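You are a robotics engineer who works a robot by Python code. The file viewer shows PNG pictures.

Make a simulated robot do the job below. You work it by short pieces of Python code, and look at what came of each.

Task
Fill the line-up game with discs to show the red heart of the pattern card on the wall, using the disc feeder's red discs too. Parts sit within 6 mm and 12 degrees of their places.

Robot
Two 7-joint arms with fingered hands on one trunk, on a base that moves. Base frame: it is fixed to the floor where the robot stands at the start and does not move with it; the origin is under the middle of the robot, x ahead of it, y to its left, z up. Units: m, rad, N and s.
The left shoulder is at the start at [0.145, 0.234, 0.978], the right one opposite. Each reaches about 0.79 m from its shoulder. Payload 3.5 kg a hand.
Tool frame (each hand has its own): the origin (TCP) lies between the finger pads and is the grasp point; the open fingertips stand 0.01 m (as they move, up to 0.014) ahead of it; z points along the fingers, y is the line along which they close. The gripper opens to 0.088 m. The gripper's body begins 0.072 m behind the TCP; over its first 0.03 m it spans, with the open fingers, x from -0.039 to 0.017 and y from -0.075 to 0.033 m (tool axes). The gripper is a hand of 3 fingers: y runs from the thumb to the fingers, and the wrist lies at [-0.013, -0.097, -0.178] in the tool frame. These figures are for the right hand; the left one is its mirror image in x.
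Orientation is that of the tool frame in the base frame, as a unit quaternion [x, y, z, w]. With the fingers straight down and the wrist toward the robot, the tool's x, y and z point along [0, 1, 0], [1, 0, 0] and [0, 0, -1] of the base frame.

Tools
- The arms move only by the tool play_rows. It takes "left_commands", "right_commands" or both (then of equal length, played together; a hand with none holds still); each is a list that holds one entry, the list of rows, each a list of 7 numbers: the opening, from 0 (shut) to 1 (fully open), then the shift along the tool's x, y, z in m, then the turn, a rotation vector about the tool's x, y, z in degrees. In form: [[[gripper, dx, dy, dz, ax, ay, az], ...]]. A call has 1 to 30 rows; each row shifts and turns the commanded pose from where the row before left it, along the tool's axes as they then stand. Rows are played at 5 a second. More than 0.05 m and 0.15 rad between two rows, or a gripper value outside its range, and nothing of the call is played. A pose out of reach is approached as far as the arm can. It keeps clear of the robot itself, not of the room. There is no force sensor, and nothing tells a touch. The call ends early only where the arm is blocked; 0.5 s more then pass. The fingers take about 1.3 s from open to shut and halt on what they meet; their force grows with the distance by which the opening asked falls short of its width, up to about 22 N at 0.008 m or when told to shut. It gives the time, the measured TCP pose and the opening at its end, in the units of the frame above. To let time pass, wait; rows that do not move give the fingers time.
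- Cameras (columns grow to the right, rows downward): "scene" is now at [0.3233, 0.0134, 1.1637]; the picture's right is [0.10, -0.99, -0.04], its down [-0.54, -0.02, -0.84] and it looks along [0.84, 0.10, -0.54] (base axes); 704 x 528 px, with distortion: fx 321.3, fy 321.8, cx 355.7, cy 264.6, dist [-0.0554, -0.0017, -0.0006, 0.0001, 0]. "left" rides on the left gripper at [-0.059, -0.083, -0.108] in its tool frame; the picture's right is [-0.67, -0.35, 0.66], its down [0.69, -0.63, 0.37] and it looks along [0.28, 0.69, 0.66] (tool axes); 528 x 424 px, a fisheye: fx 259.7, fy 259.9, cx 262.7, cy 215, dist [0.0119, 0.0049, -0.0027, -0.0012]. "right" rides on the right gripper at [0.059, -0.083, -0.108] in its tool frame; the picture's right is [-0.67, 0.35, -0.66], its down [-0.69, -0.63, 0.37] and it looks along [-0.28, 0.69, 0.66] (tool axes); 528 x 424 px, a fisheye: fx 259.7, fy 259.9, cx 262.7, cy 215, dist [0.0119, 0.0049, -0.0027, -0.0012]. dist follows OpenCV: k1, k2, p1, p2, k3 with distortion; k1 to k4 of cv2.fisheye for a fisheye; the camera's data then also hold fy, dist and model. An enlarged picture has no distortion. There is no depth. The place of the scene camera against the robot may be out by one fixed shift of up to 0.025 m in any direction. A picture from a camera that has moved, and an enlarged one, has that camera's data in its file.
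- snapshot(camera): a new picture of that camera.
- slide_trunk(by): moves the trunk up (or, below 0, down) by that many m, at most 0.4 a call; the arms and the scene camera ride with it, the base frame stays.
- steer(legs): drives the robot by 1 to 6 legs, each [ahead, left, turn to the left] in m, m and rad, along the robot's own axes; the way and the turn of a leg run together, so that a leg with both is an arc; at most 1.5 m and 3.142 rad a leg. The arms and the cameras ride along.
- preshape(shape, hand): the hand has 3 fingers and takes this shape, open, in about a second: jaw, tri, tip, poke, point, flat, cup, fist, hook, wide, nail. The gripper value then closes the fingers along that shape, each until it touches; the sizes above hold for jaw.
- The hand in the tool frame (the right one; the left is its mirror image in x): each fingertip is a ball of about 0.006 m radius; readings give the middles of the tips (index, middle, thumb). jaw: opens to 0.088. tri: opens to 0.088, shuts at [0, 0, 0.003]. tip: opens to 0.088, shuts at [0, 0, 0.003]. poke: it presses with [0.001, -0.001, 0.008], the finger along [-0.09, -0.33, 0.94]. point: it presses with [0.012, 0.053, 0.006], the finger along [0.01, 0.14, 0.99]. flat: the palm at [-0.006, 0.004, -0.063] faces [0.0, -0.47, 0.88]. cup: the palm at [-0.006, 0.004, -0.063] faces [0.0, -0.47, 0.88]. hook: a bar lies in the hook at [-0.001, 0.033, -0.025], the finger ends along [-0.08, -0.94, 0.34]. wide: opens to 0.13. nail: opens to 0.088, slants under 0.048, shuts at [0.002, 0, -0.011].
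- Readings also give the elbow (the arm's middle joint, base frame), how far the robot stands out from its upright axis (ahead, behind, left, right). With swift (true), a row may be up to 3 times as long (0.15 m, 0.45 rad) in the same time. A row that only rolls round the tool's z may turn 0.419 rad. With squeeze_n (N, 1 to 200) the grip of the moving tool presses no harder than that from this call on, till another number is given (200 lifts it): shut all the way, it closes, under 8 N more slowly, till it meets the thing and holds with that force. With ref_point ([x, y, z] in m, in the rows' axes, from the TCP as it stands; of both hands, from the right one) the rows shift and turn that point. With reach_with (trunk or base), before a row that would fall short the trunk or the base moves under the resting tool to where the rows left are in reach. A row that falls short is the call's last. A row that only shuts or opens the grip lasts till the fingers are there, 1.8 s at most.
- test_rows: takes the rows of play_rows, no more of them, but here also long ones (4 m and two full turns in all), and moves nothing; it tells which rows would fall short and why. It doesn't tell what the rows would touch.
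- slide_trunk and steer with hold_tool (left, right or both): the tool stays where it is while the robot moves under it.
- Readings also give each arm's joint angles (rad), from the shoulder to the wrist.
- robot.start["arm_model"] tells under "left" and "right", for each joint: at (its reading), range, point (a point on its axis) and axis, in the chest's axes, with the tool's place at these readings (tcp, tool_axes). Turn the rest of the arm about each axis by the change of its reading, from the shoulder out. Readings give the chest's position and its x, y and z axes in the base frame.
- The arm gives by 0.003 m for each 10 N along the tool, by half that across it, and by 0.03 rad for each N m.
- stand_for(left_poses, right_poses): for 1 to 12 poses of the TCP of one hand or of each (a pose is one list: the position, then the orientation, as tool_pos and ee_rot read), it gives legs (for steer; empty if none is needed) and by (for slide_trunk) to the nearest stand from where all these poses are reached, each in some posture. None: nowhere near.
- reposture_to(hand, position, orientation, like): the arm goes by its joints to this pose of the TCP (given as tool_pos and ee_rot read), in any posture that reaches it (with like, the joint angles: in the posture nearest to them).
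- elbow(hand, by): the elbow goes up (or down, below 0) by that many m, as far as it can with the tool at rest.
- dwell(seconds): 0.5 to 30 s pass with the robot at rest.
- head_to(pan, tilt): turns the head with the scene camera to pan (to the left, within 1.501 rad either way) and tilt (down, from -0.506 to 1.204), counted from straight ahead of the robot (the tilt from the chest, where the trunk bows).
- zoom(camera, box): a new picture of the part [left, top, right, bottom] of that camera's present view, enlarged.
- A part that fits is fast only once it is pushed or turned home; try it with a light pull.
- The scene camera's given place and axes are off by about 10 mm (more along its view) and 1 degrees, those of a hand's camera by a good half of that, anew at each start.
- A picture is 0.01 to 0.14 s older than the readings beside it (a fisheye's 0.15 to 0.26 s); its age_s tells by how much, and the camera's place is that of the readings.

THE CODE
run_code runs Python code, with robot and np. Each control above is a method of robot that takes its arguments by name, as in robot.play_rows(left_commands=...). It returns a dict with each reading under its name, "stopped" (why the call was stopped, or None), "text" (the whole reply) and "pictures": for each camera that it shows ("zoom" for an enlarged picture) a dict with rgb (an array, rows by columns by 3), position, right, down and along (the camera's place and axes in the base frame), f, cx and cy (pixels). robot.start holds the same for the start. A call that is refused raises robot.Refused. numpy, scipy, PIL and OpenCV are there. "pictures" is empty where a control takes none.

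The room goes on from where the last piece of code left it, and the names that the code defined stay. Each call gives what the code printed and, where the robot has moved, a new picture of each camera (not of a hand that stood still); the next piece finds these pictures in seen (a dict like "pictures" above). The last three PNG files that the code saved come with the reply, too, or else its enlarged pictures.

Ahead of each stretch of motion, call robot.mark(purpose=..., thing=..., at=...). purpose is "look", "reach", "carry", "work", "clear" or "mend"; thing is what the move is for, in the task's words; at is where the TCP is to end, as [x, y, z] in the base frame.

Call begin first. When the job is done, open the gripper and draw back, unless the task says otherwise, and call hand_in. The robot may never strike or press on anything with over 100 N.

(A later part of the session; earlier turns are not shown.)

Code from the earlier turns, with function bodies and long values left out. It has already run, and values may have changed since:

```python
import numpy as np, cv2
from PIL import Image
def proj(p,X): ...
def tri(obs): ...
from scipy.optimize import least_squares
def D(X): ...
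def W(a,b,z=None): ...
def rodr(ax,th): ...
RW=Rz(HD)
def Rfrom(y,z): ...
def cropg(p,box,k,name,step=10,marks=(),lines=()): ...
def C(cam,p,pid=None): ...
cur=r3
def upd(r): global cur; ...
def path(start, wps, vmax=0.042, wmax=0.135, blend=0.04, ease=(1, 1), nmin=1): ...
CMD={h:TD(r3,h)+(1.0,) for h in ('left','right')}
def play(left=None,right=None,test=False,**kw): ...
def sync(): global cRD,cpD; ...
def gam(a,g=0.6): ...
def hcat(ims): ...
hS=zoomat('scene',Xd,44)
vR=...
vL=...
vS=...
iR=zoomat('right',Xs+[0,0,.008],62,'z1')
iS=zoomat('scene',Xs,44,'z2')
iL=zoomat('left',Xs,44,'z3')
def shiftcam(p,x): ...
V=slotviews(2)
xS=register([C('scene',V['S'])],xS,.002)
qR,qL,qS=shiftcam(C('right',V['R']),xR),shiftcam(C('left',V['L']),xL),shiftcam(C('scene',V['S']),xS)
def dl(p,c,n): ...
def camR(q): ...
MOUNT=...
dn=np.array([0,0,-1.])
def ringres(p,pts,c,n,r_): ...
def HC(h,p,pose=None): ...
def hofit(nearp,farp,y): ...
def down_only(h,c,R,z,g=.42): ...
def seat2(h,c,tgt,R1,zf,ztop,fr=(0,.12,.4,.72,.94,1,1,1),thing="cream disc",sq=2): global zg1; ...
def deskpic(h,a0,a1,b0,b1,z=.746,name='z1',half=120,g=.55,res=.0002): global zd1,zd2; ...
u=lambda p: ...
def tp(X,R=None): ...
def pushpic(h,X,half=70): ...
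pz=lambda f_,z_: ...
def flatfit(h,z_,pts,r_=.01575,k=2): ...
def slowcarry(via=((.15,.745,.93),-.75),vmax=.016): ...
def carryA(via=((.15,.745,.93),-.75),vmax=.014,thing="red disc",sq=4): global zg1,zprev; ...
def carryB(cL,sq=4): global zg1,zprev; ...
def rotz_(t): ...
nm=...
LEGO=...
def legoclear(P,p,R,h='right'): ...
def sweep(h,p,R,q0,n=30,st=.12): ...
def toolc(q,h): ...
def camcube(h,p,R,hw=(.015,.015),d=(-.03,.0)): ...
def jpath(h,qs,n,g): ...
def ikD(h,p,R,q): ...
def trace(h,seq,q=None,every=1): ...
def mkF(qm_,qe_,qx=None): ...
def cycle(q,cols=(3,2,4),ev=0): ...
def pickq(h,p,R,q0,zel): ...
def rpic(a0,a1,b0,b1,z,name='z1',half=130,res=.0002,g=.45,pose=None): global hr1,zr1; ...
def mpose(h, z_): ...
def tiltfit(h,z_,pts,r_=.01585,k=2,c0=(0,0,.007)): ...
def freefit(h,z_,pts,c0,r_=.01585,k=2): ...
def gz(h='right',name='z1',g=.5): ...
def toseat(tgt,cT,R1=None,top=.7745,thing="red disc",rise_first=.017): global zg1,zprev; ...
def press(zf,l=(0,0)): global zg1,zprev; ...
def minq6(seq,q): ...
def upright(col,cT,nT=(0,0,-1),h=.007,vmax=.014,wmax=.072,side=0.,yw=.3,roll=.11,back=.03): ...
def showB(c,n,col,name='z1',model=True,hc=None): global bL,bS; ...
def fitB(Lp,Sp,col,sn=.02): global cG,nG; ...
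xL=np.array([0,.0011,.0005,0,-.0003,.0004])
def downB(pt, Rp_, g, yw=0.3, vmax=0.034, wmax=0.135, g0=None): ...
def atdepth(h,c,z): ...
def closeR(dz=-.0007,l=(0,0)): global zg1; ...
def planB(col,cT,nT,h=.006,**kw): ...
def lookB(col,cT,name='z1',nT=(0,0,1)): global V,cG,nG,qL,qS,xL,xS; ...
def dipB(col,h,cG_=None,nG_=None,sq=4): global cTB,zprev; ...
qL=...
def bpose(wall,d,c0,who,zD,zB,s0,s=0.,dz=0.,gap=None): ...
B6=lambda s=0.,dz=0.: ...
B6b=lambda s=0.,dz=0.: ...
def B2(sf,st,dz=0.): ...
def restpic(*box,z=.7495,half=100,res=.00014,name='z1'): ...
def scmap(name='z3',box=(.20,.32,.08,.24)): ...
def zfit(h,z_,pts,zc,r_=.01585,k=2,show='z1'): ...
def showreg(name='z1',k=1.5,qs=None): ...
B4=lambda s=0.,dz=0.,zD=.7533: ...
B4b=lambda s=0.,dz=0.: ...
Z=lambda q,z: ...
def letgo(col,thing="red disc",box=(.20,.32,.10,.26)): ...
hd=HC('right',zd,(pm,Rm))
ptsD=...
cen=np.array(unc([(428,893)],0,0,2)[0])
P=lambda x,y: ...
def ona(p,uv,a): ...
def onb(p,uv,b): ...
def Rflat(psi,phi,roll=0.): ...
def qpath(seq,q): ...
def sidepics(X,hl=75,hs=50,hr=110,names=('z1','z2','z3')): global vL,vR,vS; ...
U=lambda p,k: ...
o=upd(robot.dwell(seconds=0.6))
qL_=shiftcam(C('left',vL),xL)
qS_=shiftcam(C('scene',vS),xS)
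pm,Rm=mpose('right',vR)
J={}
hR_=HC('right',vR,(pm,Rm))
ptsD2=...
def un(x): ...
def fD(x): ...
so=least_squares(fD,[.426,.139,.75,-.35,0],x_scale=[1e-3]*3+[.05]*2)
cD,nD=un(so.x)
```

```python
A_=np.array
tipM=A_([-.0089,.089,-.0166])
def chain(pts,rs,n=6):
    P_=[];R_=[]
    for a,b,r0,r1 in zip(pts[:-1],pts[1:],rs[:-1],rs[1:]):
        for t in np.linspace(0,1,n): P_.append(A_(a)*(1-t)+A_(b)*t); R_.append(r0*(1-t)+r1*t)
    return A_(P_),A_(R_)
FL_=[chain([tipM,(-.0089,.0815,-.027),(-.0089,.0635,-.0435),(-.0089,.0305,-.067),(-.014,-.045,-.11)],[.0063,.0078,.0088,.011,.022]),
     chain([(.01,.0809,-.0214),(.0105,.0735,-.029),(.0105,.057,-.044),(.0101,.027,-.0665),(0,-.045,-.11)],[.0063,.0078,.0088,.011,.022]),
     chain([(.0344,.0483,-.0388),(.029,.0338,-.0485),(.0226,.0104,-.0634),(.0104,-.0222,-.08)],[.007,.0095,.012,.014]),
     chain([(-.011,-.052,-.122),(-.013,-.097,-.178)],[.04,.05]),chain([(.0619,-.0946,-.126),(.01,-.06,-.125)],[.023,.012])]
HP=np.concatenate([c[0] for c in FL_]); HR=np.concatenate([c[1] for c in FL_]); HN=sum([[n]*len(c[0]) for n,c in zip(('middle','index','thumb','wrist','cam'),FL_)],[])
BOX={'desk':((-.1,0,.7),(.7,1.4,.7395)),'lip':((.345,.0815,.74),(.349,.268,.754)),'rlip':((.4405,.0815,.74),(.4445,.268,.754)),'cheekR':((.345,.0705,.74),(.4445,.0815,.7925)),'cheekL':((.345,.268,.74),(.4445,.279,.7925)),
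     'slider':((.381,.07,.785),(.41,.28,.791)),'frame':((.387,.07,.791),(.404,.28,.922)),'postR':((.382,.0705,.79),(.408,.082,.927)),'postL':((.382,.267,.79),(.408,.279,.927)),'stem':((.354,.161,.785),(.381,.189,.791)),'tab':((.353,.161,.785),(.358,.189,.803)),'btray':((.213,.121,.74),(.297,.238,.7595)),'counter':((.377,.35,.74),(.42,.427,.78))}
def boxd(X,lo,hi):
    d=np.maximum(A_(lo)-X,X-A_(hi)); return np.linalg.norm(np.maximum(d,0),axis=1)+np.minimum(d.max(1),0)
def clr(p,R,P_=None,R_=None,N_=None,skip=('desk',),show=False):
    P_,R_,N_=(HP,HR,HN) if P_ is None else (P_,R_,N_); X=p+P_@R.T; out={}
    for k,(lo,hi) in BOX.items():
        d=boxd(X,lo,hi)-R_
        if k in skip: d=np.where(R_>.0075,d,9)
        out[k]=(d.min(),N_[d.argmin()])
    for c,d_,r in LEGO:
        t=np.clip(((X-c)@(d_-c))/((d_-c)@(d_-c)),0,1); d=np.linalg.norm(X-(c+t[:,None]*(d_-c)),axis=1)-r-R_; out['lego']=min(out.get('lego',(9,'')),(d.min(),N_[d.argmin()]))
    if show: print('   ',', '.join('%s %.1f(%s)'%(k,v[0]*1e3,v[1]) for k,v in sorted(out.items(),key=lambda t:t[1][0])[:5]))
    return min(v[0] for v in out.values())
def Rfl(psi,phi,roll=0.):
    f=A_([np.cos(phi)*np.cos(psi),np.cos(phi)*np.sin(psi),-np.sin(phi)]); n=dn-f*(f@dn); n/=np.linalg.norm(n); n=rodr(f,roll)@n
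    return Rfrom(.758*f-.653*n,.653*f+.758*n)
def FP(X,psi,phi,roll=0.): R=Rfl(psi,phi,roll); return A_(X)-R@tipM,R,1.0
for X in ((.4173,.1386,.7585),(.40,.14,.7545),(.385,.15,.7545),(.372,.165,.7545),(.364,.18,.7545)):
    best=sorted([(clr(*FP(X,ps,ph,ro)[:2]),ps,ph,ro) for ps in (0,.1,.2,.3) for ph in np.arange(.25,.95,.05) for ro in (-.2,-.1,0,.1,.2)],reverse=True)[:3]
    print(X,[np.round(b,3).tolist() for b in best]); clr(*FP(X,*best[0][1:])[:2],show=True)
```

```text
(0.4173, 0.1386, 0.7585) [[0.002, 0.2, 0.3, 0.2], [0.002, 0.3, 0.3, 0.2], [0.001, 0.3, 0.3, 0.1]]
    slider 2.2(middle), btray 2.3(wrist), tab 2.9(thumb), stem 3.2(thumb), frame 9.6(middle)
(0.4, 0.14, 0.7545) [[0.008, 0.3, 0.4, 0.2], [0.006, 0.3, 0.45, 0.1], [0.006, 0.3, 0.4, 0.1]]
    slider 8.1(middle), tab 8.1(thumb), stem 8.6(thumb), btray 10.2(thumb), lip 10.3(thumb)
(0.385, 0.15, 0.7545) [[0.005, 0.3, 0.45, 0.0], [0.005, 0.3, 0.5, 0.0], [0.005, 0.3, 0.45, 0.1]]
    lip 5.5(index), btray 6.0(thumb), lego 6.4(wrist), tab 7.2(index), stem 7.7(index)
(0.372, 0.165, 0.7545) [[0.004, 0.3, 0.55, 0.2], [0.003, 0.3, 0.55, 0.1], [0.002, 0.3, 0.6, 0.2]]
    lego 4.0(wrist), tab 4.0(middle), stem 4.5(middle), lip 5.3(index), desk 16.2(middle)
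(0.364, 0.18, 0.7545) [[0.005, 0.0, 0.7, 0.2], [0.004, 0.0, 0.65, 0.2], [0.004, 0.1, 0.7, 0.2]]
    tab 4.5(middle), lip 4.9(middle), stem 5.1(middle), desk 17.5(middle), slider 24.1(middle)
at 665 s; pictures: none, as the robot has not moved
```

```python
Image.fromarray(cv2.resize(gam(V['L']['rgb'],.55),None,fx=2,fy=2,interpolation=cv2.INTER_CUBIC)).save('z1.png')
Image.fromarray(cv2.resize(gam(V['S']['rgb'],.55),None,fx=2,fy=2,interpolation=cv2.INTER_CUBIC)).save('z2.png')
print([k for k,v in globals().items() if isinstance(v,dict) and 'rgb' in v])
```

```text
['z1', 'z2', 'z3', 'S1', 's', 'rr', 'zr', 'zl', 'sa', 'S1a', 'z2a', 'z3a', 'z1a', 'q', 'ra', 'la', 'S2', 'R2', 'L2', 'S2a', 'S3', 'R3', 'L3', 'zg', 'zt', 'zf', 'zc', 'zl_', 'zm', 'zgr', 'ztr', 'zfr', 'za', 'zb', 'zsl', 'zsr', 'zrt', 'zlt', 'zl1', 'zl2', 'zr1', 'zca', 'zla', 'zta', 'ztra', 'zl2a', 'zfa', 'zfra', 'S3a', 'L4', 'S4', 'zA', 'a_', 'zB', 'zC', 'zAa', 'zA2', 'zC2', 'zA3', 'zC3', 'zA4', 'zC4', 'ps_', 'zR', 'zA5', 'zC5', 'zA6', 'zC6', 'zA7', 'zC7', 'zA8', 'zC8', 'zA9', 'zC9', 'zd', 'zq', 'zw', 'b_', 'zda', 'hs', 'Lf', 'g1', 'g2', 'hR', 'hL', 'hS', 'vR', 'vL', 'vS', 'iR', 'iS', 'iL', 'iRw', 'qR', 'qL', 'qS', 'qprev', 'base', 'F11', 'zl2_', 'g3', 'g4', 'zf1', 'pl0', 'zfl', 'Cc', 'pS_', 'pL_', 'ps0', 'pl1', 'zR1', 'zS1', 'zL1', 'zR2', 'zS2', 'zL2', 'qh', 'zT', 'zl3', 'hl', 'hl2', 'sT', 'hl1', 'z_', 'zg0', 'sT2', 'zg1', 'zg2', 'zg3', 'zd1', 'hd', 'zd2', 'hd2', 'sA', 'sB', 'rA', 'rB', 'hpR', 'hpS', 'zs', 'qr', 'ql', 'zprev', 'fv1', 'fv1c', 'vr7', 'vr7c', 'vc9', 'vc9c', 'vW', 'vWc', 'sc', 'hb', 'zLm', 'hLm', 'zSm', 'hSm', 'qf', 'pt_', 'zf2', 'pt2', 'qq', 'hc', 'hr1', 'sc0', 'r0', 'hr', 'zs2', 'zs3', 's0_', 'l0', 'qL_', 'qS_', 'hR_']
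at 665 s; pictures: z1.png, z2.png
```

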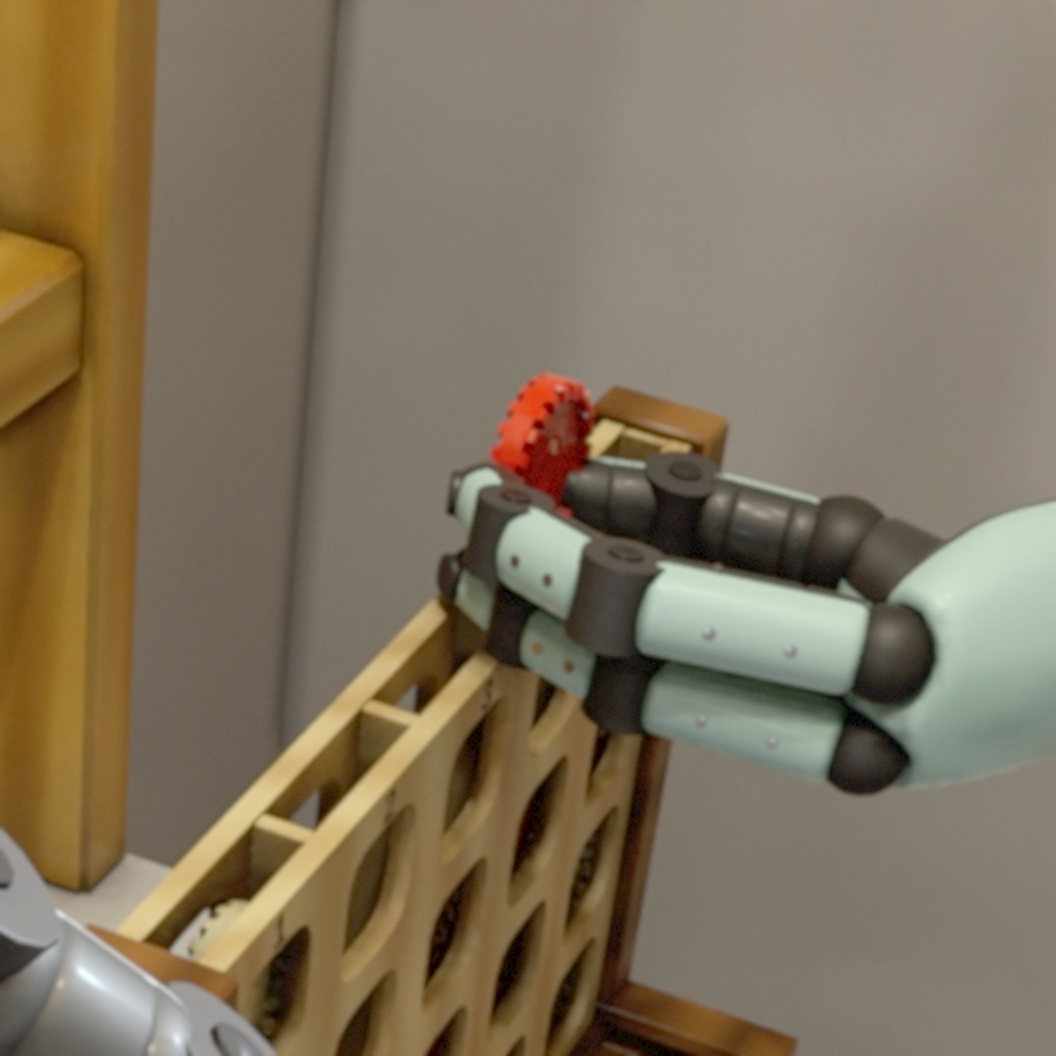

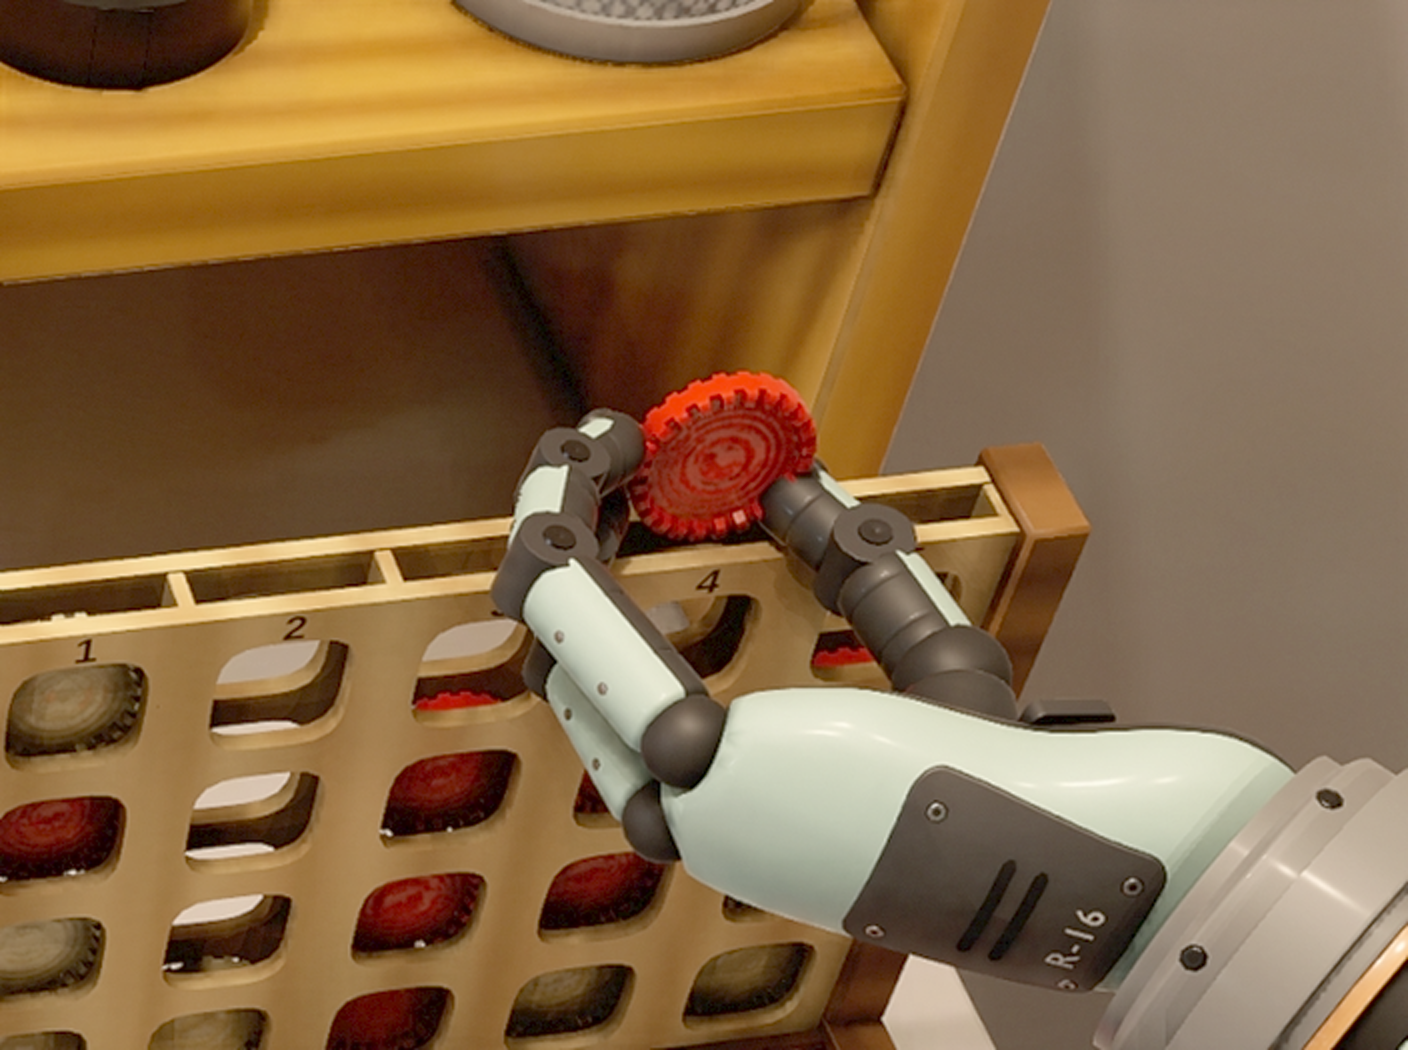

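```python
t_,M_=MOUNT['right']; Rc=camR(V['R'])@M_.T; P6=D(np.array(V['R']['position'])-Rc@t_); R6=RW.T@Rc; P6=(P6+A_([.3912,.1431,.9333]))/2
for nme,l_,s_ in (('m DIP cap',(516,497),(574,451)),('m PIP cap',(624,553),(560,538)),('m MCP',(885,655),(683,742)),('t IP cap',(684,471),(874,531)),('t MCP',(850,540),(958,675)),('i MCP',(868,752),(658,825))):
    X,e=tri([(qL,U(l_,2)),(qS,U(s_,2))]); print(nme,'tool',np.round(R6.T@(D(X)-P6),4),e)
```

```text
m DIP cap tool [-0.0146  0.0283 -0.0043] [0.0, 0.0]
m PIP cap tool [-0.0149  0.0377 -0.0261] [0.0001, 0.0001]
m MCP tool [-0.0072  0.0266 -0.0659] [0.0002, 0.0002]
t IP cap tool [-0.0055 -0.0261 -0.0137] [0.0001, 0.0001]
t MCP tool [ 0.0004 -0.033  -0.0429] [0.0002, 0.0002]
i MCP tool [ 0.01    0.0246 -0.0667] [0.0001, 0.0001]
at 665 s; pictures: none, as the robot has not moved
```

```python
Image.fromarray(hcat([cv2.resize(gam(v['rgb'],.55),None,fx=1.3,fy=1.3,interpolation=cv2.INTER_CUBIC) for v in (iS,iL)])).save('z1.png')
Image.fromarray(hcat([cv2.resize(gam(v['rgb'],.55),None,fx=1.3,fy=1.3,interpolation=cv2.INTER_CUBIC) for v in (hS,iR)])).save('z2.png')
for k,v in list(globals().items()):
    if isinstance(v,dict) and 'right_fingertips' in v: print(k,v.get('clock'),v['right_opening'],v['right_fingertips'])
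```

```text
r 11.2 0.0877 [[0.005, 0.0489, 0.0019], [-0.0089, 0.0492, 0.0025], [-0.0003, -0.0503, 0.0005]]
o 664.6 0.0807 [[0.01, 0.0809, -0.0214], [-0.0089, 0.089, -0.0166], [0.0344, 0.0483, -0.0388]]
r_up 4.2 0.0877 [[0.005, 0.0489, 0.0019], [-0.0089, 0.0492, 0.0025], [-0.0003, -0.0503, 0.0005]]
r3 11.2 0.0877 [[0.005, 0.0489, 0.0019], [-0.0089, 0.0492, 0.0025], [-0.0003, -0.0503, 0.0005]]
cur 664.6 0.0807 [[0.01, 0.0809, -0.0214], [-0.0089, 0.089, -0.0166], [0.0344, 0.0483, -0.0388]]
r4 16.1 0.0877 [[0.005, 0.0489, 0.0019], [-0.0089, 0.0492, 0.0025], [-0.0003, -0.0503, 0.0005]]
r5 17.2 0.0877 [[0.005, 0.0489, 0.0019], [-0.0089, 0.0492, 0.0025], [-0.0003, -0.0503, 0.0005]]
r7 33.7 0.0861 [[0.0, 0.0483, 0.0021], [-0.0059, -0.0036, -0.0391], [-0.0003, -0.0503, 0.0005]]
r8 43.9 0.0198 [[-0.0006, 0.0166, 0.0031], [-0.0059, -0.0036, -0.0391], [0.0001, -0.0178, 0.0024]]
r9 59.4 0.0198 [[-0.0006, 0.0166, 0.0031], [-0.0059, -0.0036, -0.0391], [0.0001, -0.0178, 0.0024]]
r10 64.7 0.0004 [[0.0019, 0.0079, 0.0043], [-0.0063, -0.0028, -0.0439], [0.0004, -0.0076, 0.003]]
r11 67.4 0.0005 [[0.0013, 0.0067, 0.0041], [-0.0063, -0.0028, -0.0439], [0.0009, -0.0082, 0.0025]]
at 665 s; pictures: z1.png, z2.png
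```

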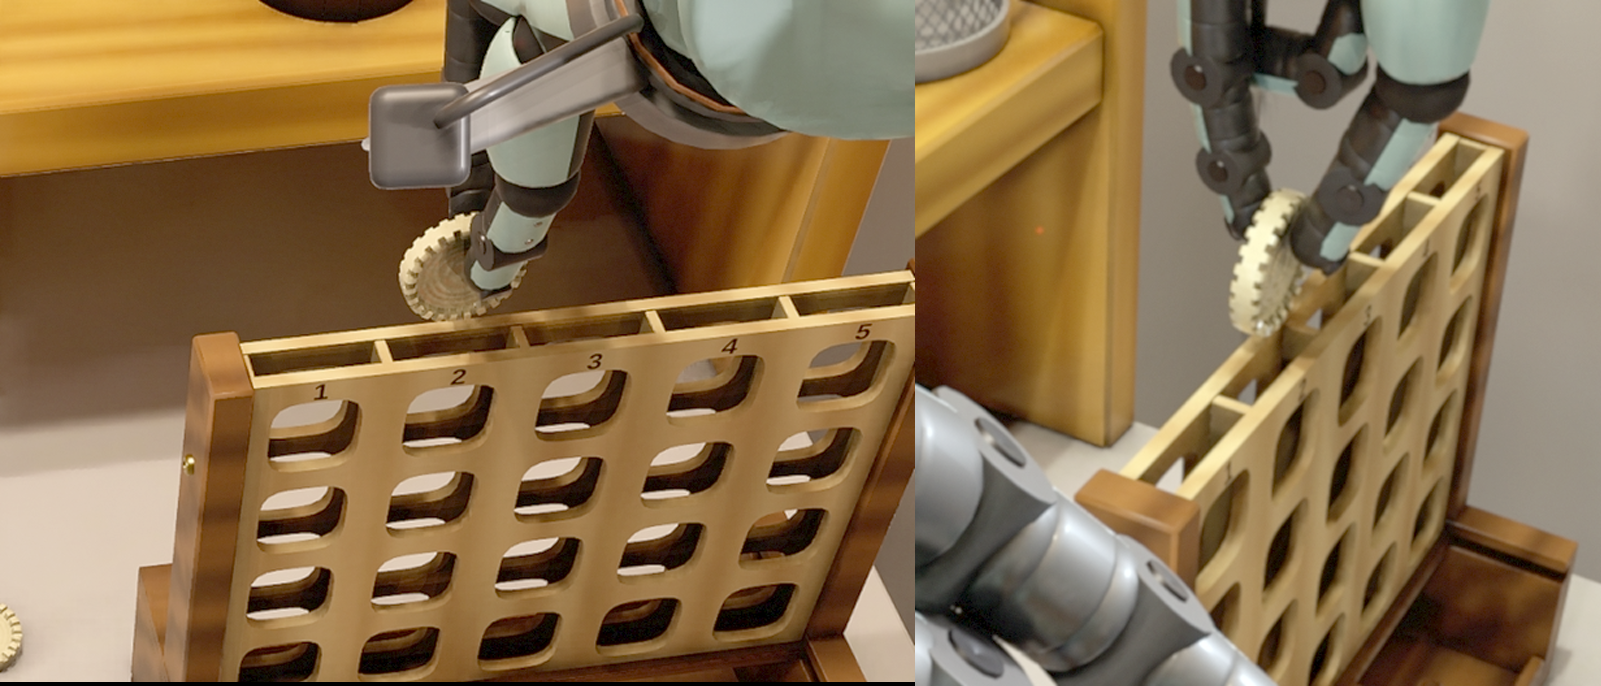

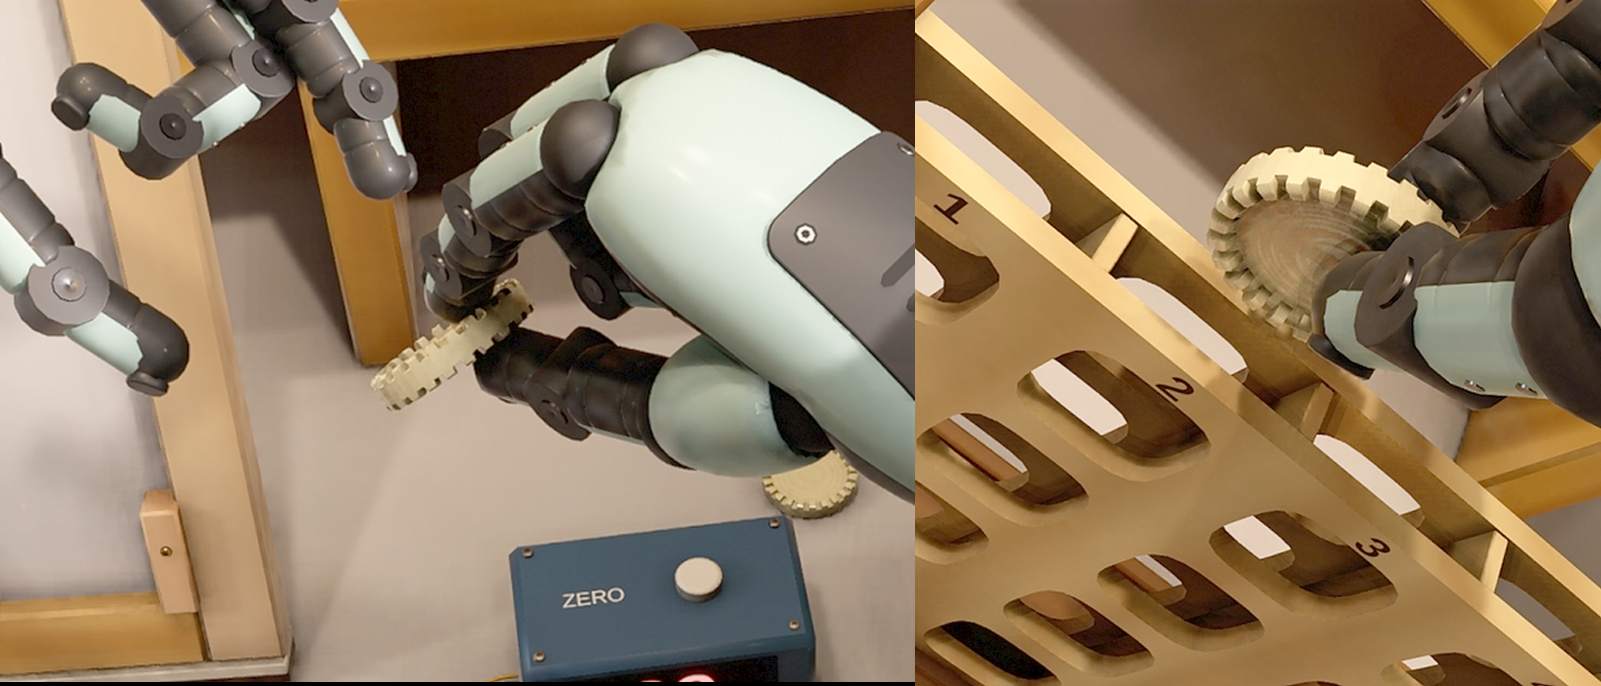

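```python
FL_[3]=chain([(-.011,-.052,-.122),(-.013,-.097,-.178)],[.036,.046])
HP=np.concatenate([c[0] for c in FL_]); HR=np.concatenate([c[1] for c in FL_])
CRIT=('slider','stem','tab','frame','postR')
def clr2(p,R):
    X=p+HP@R.T; m=9
    for k,(lo,hi) in BOX.items():
        d=boxd(X,lo,hi)-HR
        if k=='desk': d=d[HR>.0075]
        m=min(m,d.min()+(0 if k in CRIT else .002))
    for c,d_,r in LEGO:
        t=np.clip(((X-c)@(d_-c))/((d_-c)@(d_-c)),0,1); m=min(m,(np.linalg.norm(X-(c+t[:,None]*(d_-c)),axis=1)-r-HR).min())
    return m
for X in ((.4115,.1386,.7565),(.40,.136,.7545),(.385,.130,.7545),(.37,.124,.7545),(.359,.120,.7545),(.387,.12,.757),(.394,.12,.7487),(.3875,.12,.7487),(.3824,.12,.766),(.3715,.12,.7765),(.356,.12,.7806),(.347,.12,.780)):
    best=sorted([(clr2(*FP(X,ps,ph,ro)[:2]),ps,ph,ro) for ps in (.1,.2,.3,.4) for ph in np.arange(.3,.95,.05) for ro in (-.1,0,.1,.2)],reverse=True)[:3]
    print(X,[np.round(b,3).tolist() for b in best]); clr(*FP(X,*best[0][1:])[:2],show=True)
```

```text
(0.4115, 0.1386, 0.7565) [[0.004, 0.2, 0.35, 0.1], [0.004, 0.2, 0.35, 0.0], [0.004, 0.3, 0.35, 0.2]]
    slider 3.7(middle), btray 4.6(thumb), lip 6.6(thumb), stem 6.6(index), tab 6.6(index)
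(0.4, 0.136, 0.7545) [[0.008, 0.2, 0.4, 0.1], [0.008, 0.3, 0.4, 0.2], [0.008, 0.3, 0.4, 0.1]]
    lip 6.2(thumb), btray 7.3(thumb), slider 8.4(middle), lego 8.5(wrist), tab 8.9(index)
(0.385, 0.13, 0.7545) [[0.013, 0.3, 0.5, 0.2], [0.012, 0.4, 0.5, 0.2], [0.012, 0.3, 0.55, 0.1]]
    lip 10.7(index), slider 13.2(middle), tab 14.8(thumb), stem 15.5(index), desk 15.7(middle)
(0.37, 0.124, 0.7545) [[0.012, 0.1, 0.8, 0.2], [0.012, 0.2, 0.9, 0.2], [0.011, 0.1, 0.9, 0.1]]
    lip 9.7(index), tab 12.5(thumb), stem 13.1(index), slider 18.2(middle), desk 18.2(middle)
(0.359, 0.12, 0.7545) [[0.005, 0.4, 0.9, 0.2], [0.005, 0.3, 0.9, 0.2], [0.005, 0.2, 0.9, 0.2]]
    lip 2.7(middle), desk 18.8(middle), cheekR 20.3(middle), tab 24.1(index), stem 24.5(index)
(0.387, 0.12, 0.757) [[0.012, 0.3, 0.4, 0.2], [0.011, 0.2, 0.45, 0.2], [0.011, 0.2, 0.45, 0.1]]
    lip 11.0(index), btray 11.5(thumb), slider 12.1(middle), cheekR 14.3(middle), desk 17.2(middle)
(0.394, 0.12, 0.7487) [[0.011, 0.3, 0.55, 0.2], [0.011, 0.3, 0.5, 0.2], [0.011, 0.2, 0.5, 0.2]]
    desk 10.4(middle), lip 10.6(thumb), slider 11.3(middle), cheekR 11.6(middle), tab 12.3(thumb)
(0.3875, 0.12, 0.7487) [[0.012, 0.2, 0.65, 0.1], [0.012, 0.3, 0.65, 0.2], [0.012, 0.3, 0.6, 0.2]]
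    lip 10.3(index), desk 11.3(middle), tab 12.2(thumb), slider 12.9(middle), stem 12.9(thumb)
(0.3824, 0.12, 0.766) [[0.008, 0.3, 0.3, 0.1], [0.008, 0.3, 0.3, 0.2], [0.007, 0.4, 0.3, 0.1]]
    slider 7.6(middle), btray 8.6(thumb), lip 13.3(index), cheekR 16.0(middle), frame 16.0(middle)
(0.3715, 0.12, 0.7765) [[0.006, 0.4, 0.3, -0.1], [0.006, 0.3, 0.55, 0.2], [0.006, 0.2, 0.45, 0.2]]
    slider 6.4(middle), btray 11.1(thumb), frame 14.9(middle), cheekR 16.3(middle), lip 16.4(index)
(0.356, 0.12, 0.7806) [[0.019, 0.4, 0.9, 0.2], [0.019, 0.4, 0.9, 0.1], [0.019, 0.4, 0.9, 0.0]]
    slider 19.1(middle), tab 20.2(index), stem 20.5(index), lip 21.2(middle), cheekR 25.9(middle)
(0.347, 0.12, 0.78) [[0.022, 0.4, 0.9, 0.2], [0.022, 0.4, 0.9, 0.1], [0.022, 0.4, 0.9, 0.0]]
    lip 19.7(middle), tab 24.2(index), stem 24.8(index), cheekR 27.0(middle), slider 28.1(middle)
at 665 s; pictures: none, as the robot has not moved
```

```python
def fpath(K,vmax=.012,wmax=.09,blend=.008,ease=(1,1)):
    # K: (tip, psi, phi, roll); the middle fingertip runs along the way
    p,R,_=CMD['right']; s_=path((p+R@tipM,R,1.),[(A_(X),Rfl(*a),1.) for X,*a in K],vmax=vmax,wmax=wmax,blend=blend,ease=ease)
    return [(X-R@tipM,R,1.) for X,R,_ in s_]
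def report(seq,every=1):
    for i,(p,R,g) in enumerate(seq):
        if i%every==0 or i==len(seq)-1: print(i,np.round(p+R@tipM,4),end=''); clr(p,R,show=True)
    sync(); trace('right',seq,None,0)
seq=fpath([((.361,.126,.790),.27,.48,.12),((.366,.128,.775),.27,.38,.12),((.392,.134,.7650),.27,.35,.12)],vmax=.016)
report(seq)
```

```text
0 [0.3598 0.1163 0.8313]    frame 20.9(middle), postR 34.6(middle), tab 37.7(index), slider 39.2(middle), cheekR 45.8(middle)
1 [0.3602 0.1193 0.8188]    frame 20.5(middle), tab 27.0(index), slider 28.4(middle), stem 35.6(index), postR 36.9(middle)
2 [0.3606 0.1226 0.8046]    tab 17.4(index), lego 18.1(cam), slider 18.2(middle), frame 20.1(middle), stem 23.2(index)
3 [0.3615 0.1257 0.7906]    lego -0.1(cam), slider 13.2(middle), tab 13.3(index), stem 14.0(index), frame 19.2(middle)
4 [0.3655 0.1277 0.7784]    lego -2.8(cam), slider 10.5(middle), tab 11.1(index), stem 11.2(index), frame 18.6(middle)
5 [0.3762 0.1304 0.7711]    lego 7.0(cam), slider 7.2(middle), tab 9.8(index), stem 9.8(index), frame 15.7(middle)
6 [0.3879 0.1331 0.7666]    slider 4.0(middle), stem 9.4(index), tab 9.5(index), lego 11.6(wrist), frame 11.8(middle)
7 [0.392 0.134 0.765]    slider 3.7(middle), stem 9.4(index), tab 9.5(index), frame 11.6(middle), btray 13.2(thumb)
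right 8 rows lego -0.023 margin 0.83 dq 0.16 err 0.0001 [ 0.47  0.79 -0.83  1.25  0.35 -0.14  0.83] elbow [-0.07 -0.    0.99]
at 665 s; pictures: none, as the robot has not moved
```

```python
for a,b,zs_ in ((.362,.126,(.78,.77,.762)),(.372,.128,(.765,.758,.753)),(.382,.131,(.76,.756,.752)),(.392,.134,(.758,.755,.752)),(.400,.136,(.756,.753)),(.406,.1375,(.757,.7555)),(.4115,.1386,(.759,.7565))):
    for z in zs_:
        best=sorted([(clr2(*FP((a,b,z),ps,ph,ro)[:2]),ps,ph,ro) for ps in (.25,.32,.4) for ph in np.arange(.3,.85,.025) for ro in (0,.1,.2)],reverse=True)[0]
        print((a,b,z),np.round(best,3).tolist(),end=''); clr(*FP((a,b,z),*best[1:])[:2],show=True)
```

```text
(0.362, 0.126, 0.78) [0.013, 0.32, 0.825, 0.0]    slider 13.3(middle), tab 13.5(index), stem 13.8(index), frame 21.0(middle), lip 22.8(middle)
(0.362, 0.126, 0.77) [0.016, 0.4, 0.825, 0.0]    lip 14.3(middle), tab 16.6(index), slider 16.7(middle), stem 16.9(index), frame 24.5(middle)
(0.362, 0.126, 0.762) [0.011, 0.4, 0.825, 0.2]    lip 9.0(middle), tab 16.4(index), stem 16.7(index), slider 19.5(middle), cheekR 25.1(middle)
(0.372, 0.128, 0.765) [0.013, 0.32, 0.575, 0.2]    slider 12.5(middle), tab 12.8(index), stem 12.9(index), lip 14.5(index), lego 15.4(cam)
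(0.372, 0.128, 0.758) [0.013, 0.32, 0.775, 0.2]    lip 10.8(index), tab 13.1(index), stem 13.2(index), slider 14.4(middle), desk 21.5(middle)
(0.372, 0.128, 0.753) [0.011, 0.25, 0.825, 0.2]    lip 8.6(index), tab 12.4(index), stem 12.6(index), desk 16.8(middle), slider 16.9(middle)
(0.382, 0.131, 0.76) [0.012, 0.32, 0.375, 0.2]    lip 11.1(index), btray 11.8(thumb), slider 12.0(middle), lego 13.3(cam), stem 14.7(index)
(0.382, 0.131, 0.756) [0.013, 0.32, 0.525, 0.2]    lip 11.0(index), slider 13.1(middle), tab 14.2(index), stem 14.2(index), desk 17.5(middle)
(0.382, 0.131, 0.752) [0.013, 0.32, 0.675, 0.2]    lip 11.1(index), tab 12.9(thumb), slider 13.1(middle), stem 13.2(index), desk 14.8(middle)
(0.392, 0.134, 0.758) [0.01, 0.32, 0.35, 0.2]    btray 8.6(thumb), slider 9.8(middle), lip 12.1(index), tab 13.0(thumb), stem 13.7(index)
(0.392, 0.134, 0.755) [0.011, 0.32, 0.4, 0.2]    btray 10.1(thumb), lip 11.1(index), slider 11.4(middle), tab 12.9(thumb), stem 13.7(thumb)
(0.392, 0.134, 0.752) [0.012, 0.32, 0.45, 0.2]    lip 10.1(index), btray 11.6(thumb), slider 12.6(middle), desk 12.8(middle), tab 13.0(thumb)
(0.4, 0.136, 0.756) [0.008, 0.25, 0.35, 0.2]    btray 6.6(thumb), tab 8.4(thumb), slider 8.5(middle), stem 8.8(thumb), lip 9.7(thumb)
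(0.4, 0.136, 0.753) [0.009, 0.32, 0.4, 0.2]    btray 8.7(thumb), lip 8.8(thumb), slider 9.3(middle), tab 9.7(thumb), stem 10.2(thumb)
(0.406, 0.1375, 0.757) [0.006, 0.25, 0.325, 0.2]    btray 4.5(thumb), slider 6.0(middle), tab 6.7(thumb), stem 7.0(thumb), lip 9.6(thumb)
(0.406, 0.1375, 0.7555) [0.006, 0.25, 0.35, 0.2]    btray 6.1(thumb), slider 6.4(middle), tab 6.8(thumb), stem 7.2(thumb), lip 9.3(thumb)
(0.4115, 0.1386, 0.759) [0.003, 0.25, 0.3, 0.2]    slider 3.0(middle), btray 3.3(thumb), tab 4.4(thumb), stem 4.8(thumb), lip 10.2(thumb)
(0.4115, 0.1386, 0.7565) [0.005, 0.25, 0.325, 0.2]    btray 4.0(thumb), slider 4.6(middle), tab 5.4(thumb), stem 5.7(thumb), lip 9.1(thumb)
at 665 s; pictures: none, as the robot has not moved
```

```python
import inspect, linecache
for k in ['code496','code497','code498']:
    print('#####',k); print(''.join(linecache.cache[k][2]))
sidepics((.41,.135,.755))
```

```text
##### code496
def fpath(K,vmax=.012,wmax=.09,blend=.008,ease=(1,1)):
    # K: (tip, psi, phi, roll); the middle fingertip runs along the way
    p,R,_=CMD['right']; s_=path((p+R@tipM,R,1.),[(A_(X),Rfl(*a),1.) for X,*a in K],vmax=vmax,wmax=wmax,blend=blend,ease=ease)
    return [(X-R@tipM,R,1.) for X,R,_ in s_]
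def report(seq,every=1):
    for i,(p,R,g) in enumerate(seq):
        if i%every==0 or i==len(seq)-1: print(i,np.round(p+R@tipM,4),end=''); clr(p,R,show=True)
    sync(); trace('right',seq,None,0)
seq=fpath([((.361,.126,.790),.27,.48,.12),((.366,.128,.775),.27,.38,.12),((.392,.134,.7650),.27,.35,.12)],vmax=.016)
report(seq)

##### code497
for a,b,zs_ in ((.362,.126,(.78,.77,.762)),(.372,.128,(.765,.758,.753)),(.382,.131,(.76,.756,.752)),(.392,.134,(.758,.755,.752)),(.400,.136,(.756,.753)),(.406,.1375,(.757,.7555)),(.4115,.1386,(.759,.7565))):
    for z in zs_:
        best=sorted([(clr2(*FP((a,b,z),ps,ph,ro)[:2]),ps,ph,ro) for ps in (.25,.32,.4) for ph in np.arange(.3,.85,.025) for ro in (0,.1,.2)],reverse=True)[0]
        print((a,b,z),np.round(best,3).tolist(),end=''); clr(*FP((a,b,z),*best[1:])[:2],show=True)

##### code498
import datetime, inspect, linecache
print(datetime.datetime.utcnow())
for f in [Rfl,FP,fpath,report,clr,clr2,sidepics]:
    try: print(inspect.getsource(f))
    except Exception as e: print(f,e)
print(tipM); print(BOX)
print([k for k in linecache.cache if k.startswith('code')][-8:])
at 665 s; pictures: z1.png, z2.png, z3.png
```

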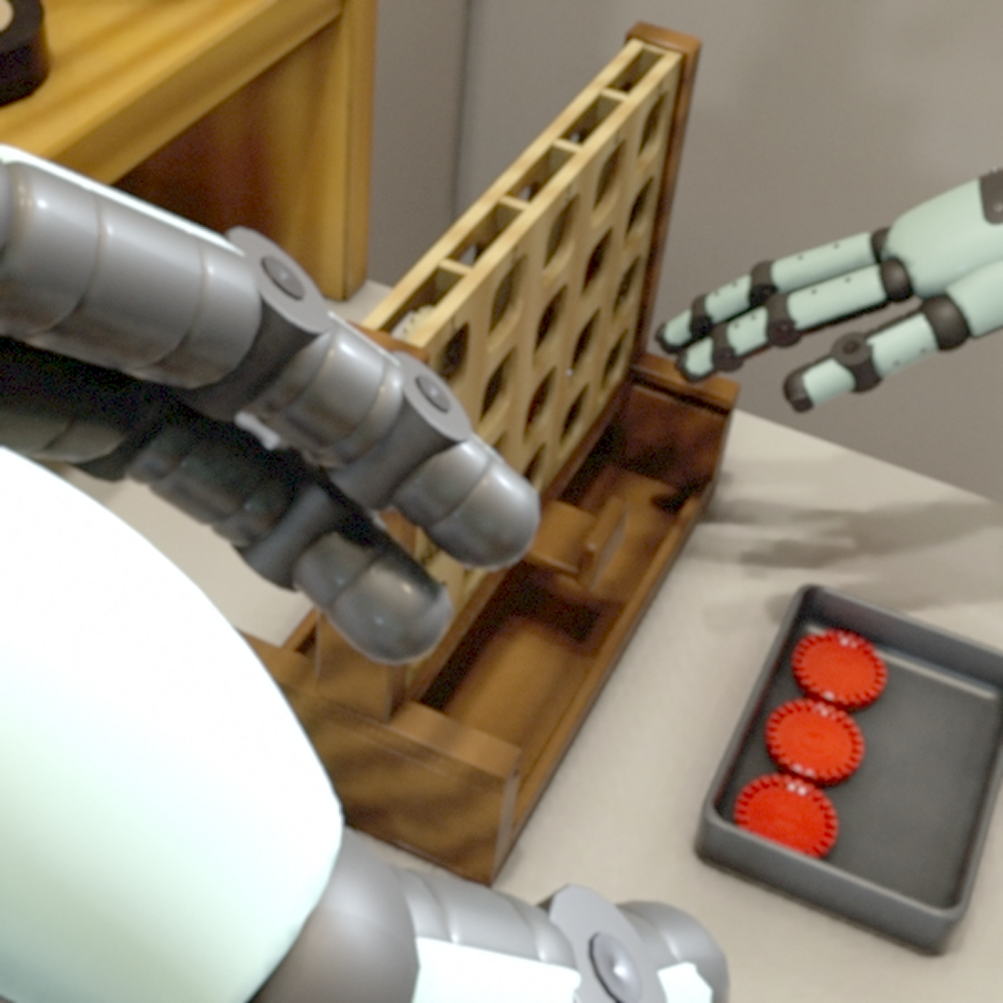

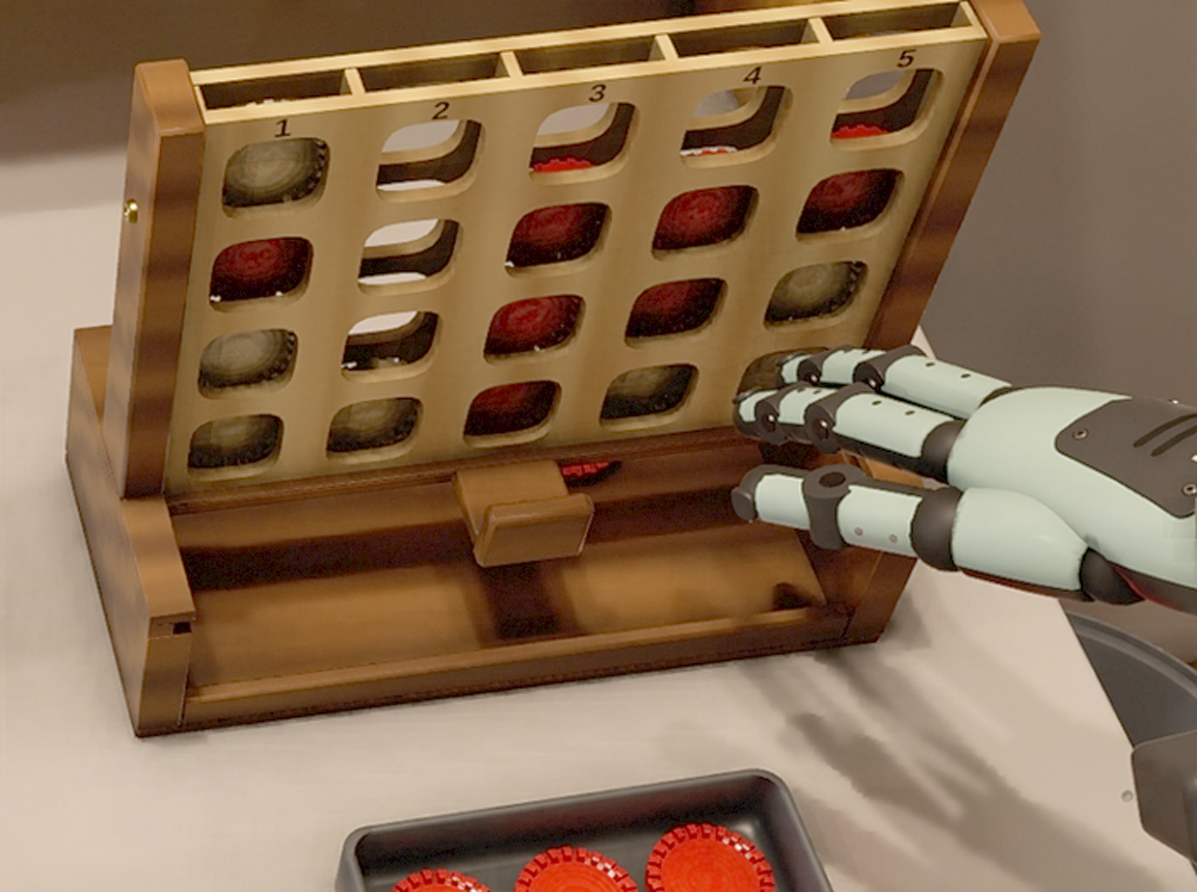

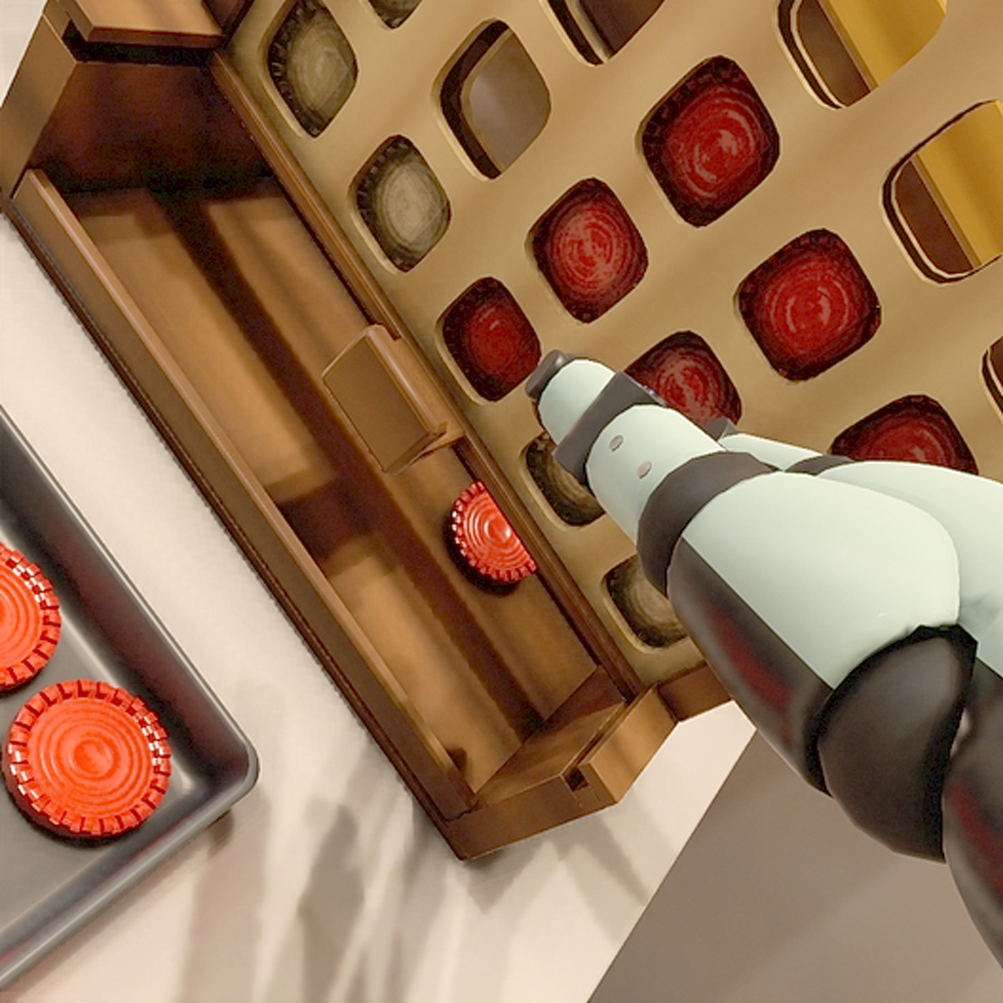

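```python
p,R,_=CMD['right']; print(p+R@tipM)
seq=fpath([((.361,.125,.790),.31,.76,.06),((.362,.126,.775),.32,.78,.08),((.372,.128,.761),.32,.68,.2),((.382,.131,.757),.32,.52,.2),((.392,.134,.756),.32,.40,.2)],vmax=.014)
report(seq)
```

```text
[0.3597 0.1153 0.8356]
0 [0.3598 0.1162 0.8312]    frame 20.9(middle), postR 34.5(middle), tab 37.8(index), slider 39.2(middle), cheekR 45.7(middle)
1 [0.3602 0.1188 0.8191]    frame 20.5(middle), tab 27.8(index), slider 28.7(middle), stem 36.5(index), postR 36.5(middle)
2 [0.3606 0.1217 0.8057]    slider 18.9(middle), tab 18.9(index), frame 20.1(middle), stem 25.2(index), cheekR 36.0(middle)
3 [0.361  0.1243 0.7923]    slider 13.8(middle), tab 14.9(index), stem 16.4(index), frame 19.7(middle), lip 33.8(middle)
4 [0.362  0.1258 0.7791]    tab 13.3(index), stem 13.5(index), slider 13.6(middle), frame 21.4(middle), lip 21.9(middle)
5 [0.3661 0.1268 0.7693]    tab 12.8(index), stem 13.0(index), slider 13.9(middle), lip 16.4(index), frame 21.9(middle)
6 [0.3717 0.128  0.7622]    lip 12.7(index), tab 12.9(index), stem 12.9(index), slider 13.1(middle), frame 21.5(middle)
7 [0.3772 0.1296 0.7589]    lip 12.4(index), slider 12.6(middle), tab 13.4(index), stem 13.4(index), frame 21.0(middle)
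8 [0.3832 0.1313 0.7571]    slider 11.9(middle), lip 12.1(index), tab 13.6(index), stem 13.7(index), desk 18.4(middle)
9 [0.3896 0.1333 0.7562]    slider 10.7(middle), lip 12.2(index), tab 13.0(thumb), btray 13.5(thumb), stem 13.7(index)
10 [0.392 0.134 0.756]    slider 10.5(middle), btray 11.1(thumb), lip 12.0(index), tab 12.3(thumb), stem 13.1(thumb)
right 11 rows lego 0.002 margin 0.83 dq 0.12 err 0.0000 [ 0.56  0.84 -0.99  1.21  0.77 -0.08  0.56] elbow [-0.05 -0.01  1.01]
at 665 s; pictures: none, as the robot has not moved
```

```python
print(LEGO); print(sorted(set(HN)))
seq=fpath([((.361,.125,.790),.31,.76,.06),((.362,.126,.775),.32,.78,.08),((.372,.128,.761),.32,.68,.2),((.382,.131,.757),.32,.52,.2),((.392,.134,.756),.32,.40,.2),((.400,.136,.756),.28,.37,.2),((.4115,.1386,.7575),.25,.325,.2)],vmax=.014)
sync(); trace('right',seq,None,1)
for p,R,g in seq:
    X=p+HP@R.T; m=9
    for c,d_,r in LEGO:
        t=np.clip(((X-c)@(d_-c))/((d_-c)@(d_-c)),0,1); d=np.linalg.norm(X-(c+t[:,None]*(d_-c)),axis=1)-r-HR
        if d.min()<m: m=d.min(); nm=HN[d.argmin()]
    print(round(m,4),nm)
play(right=seq,test=True)
```

```text
[(array([0.035, 0.165, 0.852]), array([0.115, 0.125, 0.845]), 0.02), (array([0.045, 0.18 , 0.83 ]), array([0.115, 0.135, 0.83 ]), 0.015)]
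['cam', 'index', 'middle', 'thumb', 'wrist']
0 [0.271 0.103 0.816] z [-0.01  0.   -1.  ] y [ 0.97  0.25 -0.01] [ 0.76  1.18 -1.09  1.68  1.06 -0.72  0.81] elb [-0.05 -0.07  1.11] lego 0.053 bot 0.315
1 [0.271 0.105 0.806] z [-0.03  0.01 -1.  ] y [ 0.97  0.25 -0.02] [ 0.76  1.16 -1.1   1.65  1.07 -0.71  0.78] elb [-0.04 -0.06  1.1 ] lego 0.047 bot 0.317
2 [0.272 0.107 0.794] z [-0.04  0.02 -1.  ] y [ 0.97  0.26 -0.03] [ 0.76  1.13 -1.12  1.61  1.09 -0.68  0.74] elb [-0.04 -0.06  1.1 ] lego 0.041 bot 0.319
3 [0.272 0.109 0.782] z [-0.05  0.03 -1.  ] y [ 0.96  0.26 -0.05] [ 0.76  1.1  -1.13  1.57  1.11 -0.66  0.7 ] elb [-0.04 -0.05  1.09] lego 0.036 bot 0.321
4 [0.272 0.111 0.771] z [-0.07  0.03 -1.  ] y [ 0.96  0.26 -0.06] [ 0.77  1.08 -1.15  1.52  1.14 -0.65  0.67] elb [-0.03 -0.05  1.09] lego 0.033 bot 0.323
5 [0.275 0.115 0.759] z [-0.06  0.07 -1.  ] y [ 0.97  0.24 -0.04] [ 0.75  1.05 -1.15  1.48  1.13 -0.6   0.66] elb [-0.03 -0.04  1.08] lego 0.031 bot 0.326
6 [0.281 0.12  0.748] z [-0.02  0.13 -0.99] y [0.98 0.21 0.01] [ 0.71  1.01 -1.12  1.43  1.08 -0.51  0.67] elb [-0.03 -0.04  1.07] lego 0.028 bot 0.325
7 [0.287 0.124 0.738] z [ 0.04  0.17 -0.98] y [0.98 0.19 0.08] [ 0.66  0.97 -1.08  1.39  1.   -0.4   0.67] elb [-0.04 -0.03  1.05] lego 0.020 bot 0.324
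8 [0.295 0.126 0.729] z [ 0.12  0.2  -0.97] y [0.97 0.18 0.16] [ 0.61  0.93 -1.04  1.34  0.9  -0.29  0.64] elb [-0.05 -0.03  1.04] lego 0.008 bot 0.324
9 [0.304 0.129 0.721] z [ 0.2   0.22 -0.95] y [0.95 0.18 0.24] [ 0.58  0.87 -1.    1.27  0.81 -0.17  0.6 ] elb [-0.05 -0.02  1.02] lego 0.002 bot 0.324
10 [0.315 0.134 0.715] z [ 0.27  0.24 -0.93] y [0.94 0.15 0.31] [ 0.54  0.8  -0.92  1.2   0.73 -0.1   0.57] elb [-0.05 -0.    1.  ] lego 0.007 bot 0.320
11 [0.328 0.14  0.712] z [ 0.32  0.24 -0.92] y [0.93 0.11 0.35] [ 0.51  0.72 -0.82  1.14  0.66 -0.09  0.54] elb [-0.06  0.01  0.98] lego -0.000 bot 0.312
12 [0.333 0.142 0.712] z [ 0.33  0.24 -0.91] y [0.93 0.1  0.36] [ 0.5   0.69 -0.79  1.12  0.64 -0.08  0.53] elb [-0.06  0.02  0.98] lego -0.003 bot 0.310
right 13 rows lego -0.003 margin 0.83 dq 0.12 err 0.0002 [ 0.5   0.69 -0.79  1.12  0.64 -0.08  0.53] elbow [-0.06  0.02  0.98]
0.0689 cam
0.0621 cam
0.0548 cam
0.0482 cam
0.0432 cam
0.0379 cam
0.0322 cam
0.0248 cam
0.0193 cam
0.0211 cam
0.0228 wrist
0.0203 wrist
0.0206 wrist
TEST every row is in reach
right fingertips at the last pose, as now bent (base frame): [[1.474, -0.423, 0.762], [1.493, -0.429, 0.757], [1.432, -0.434, 0.771]]
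at 665 s; pictures: scene
```

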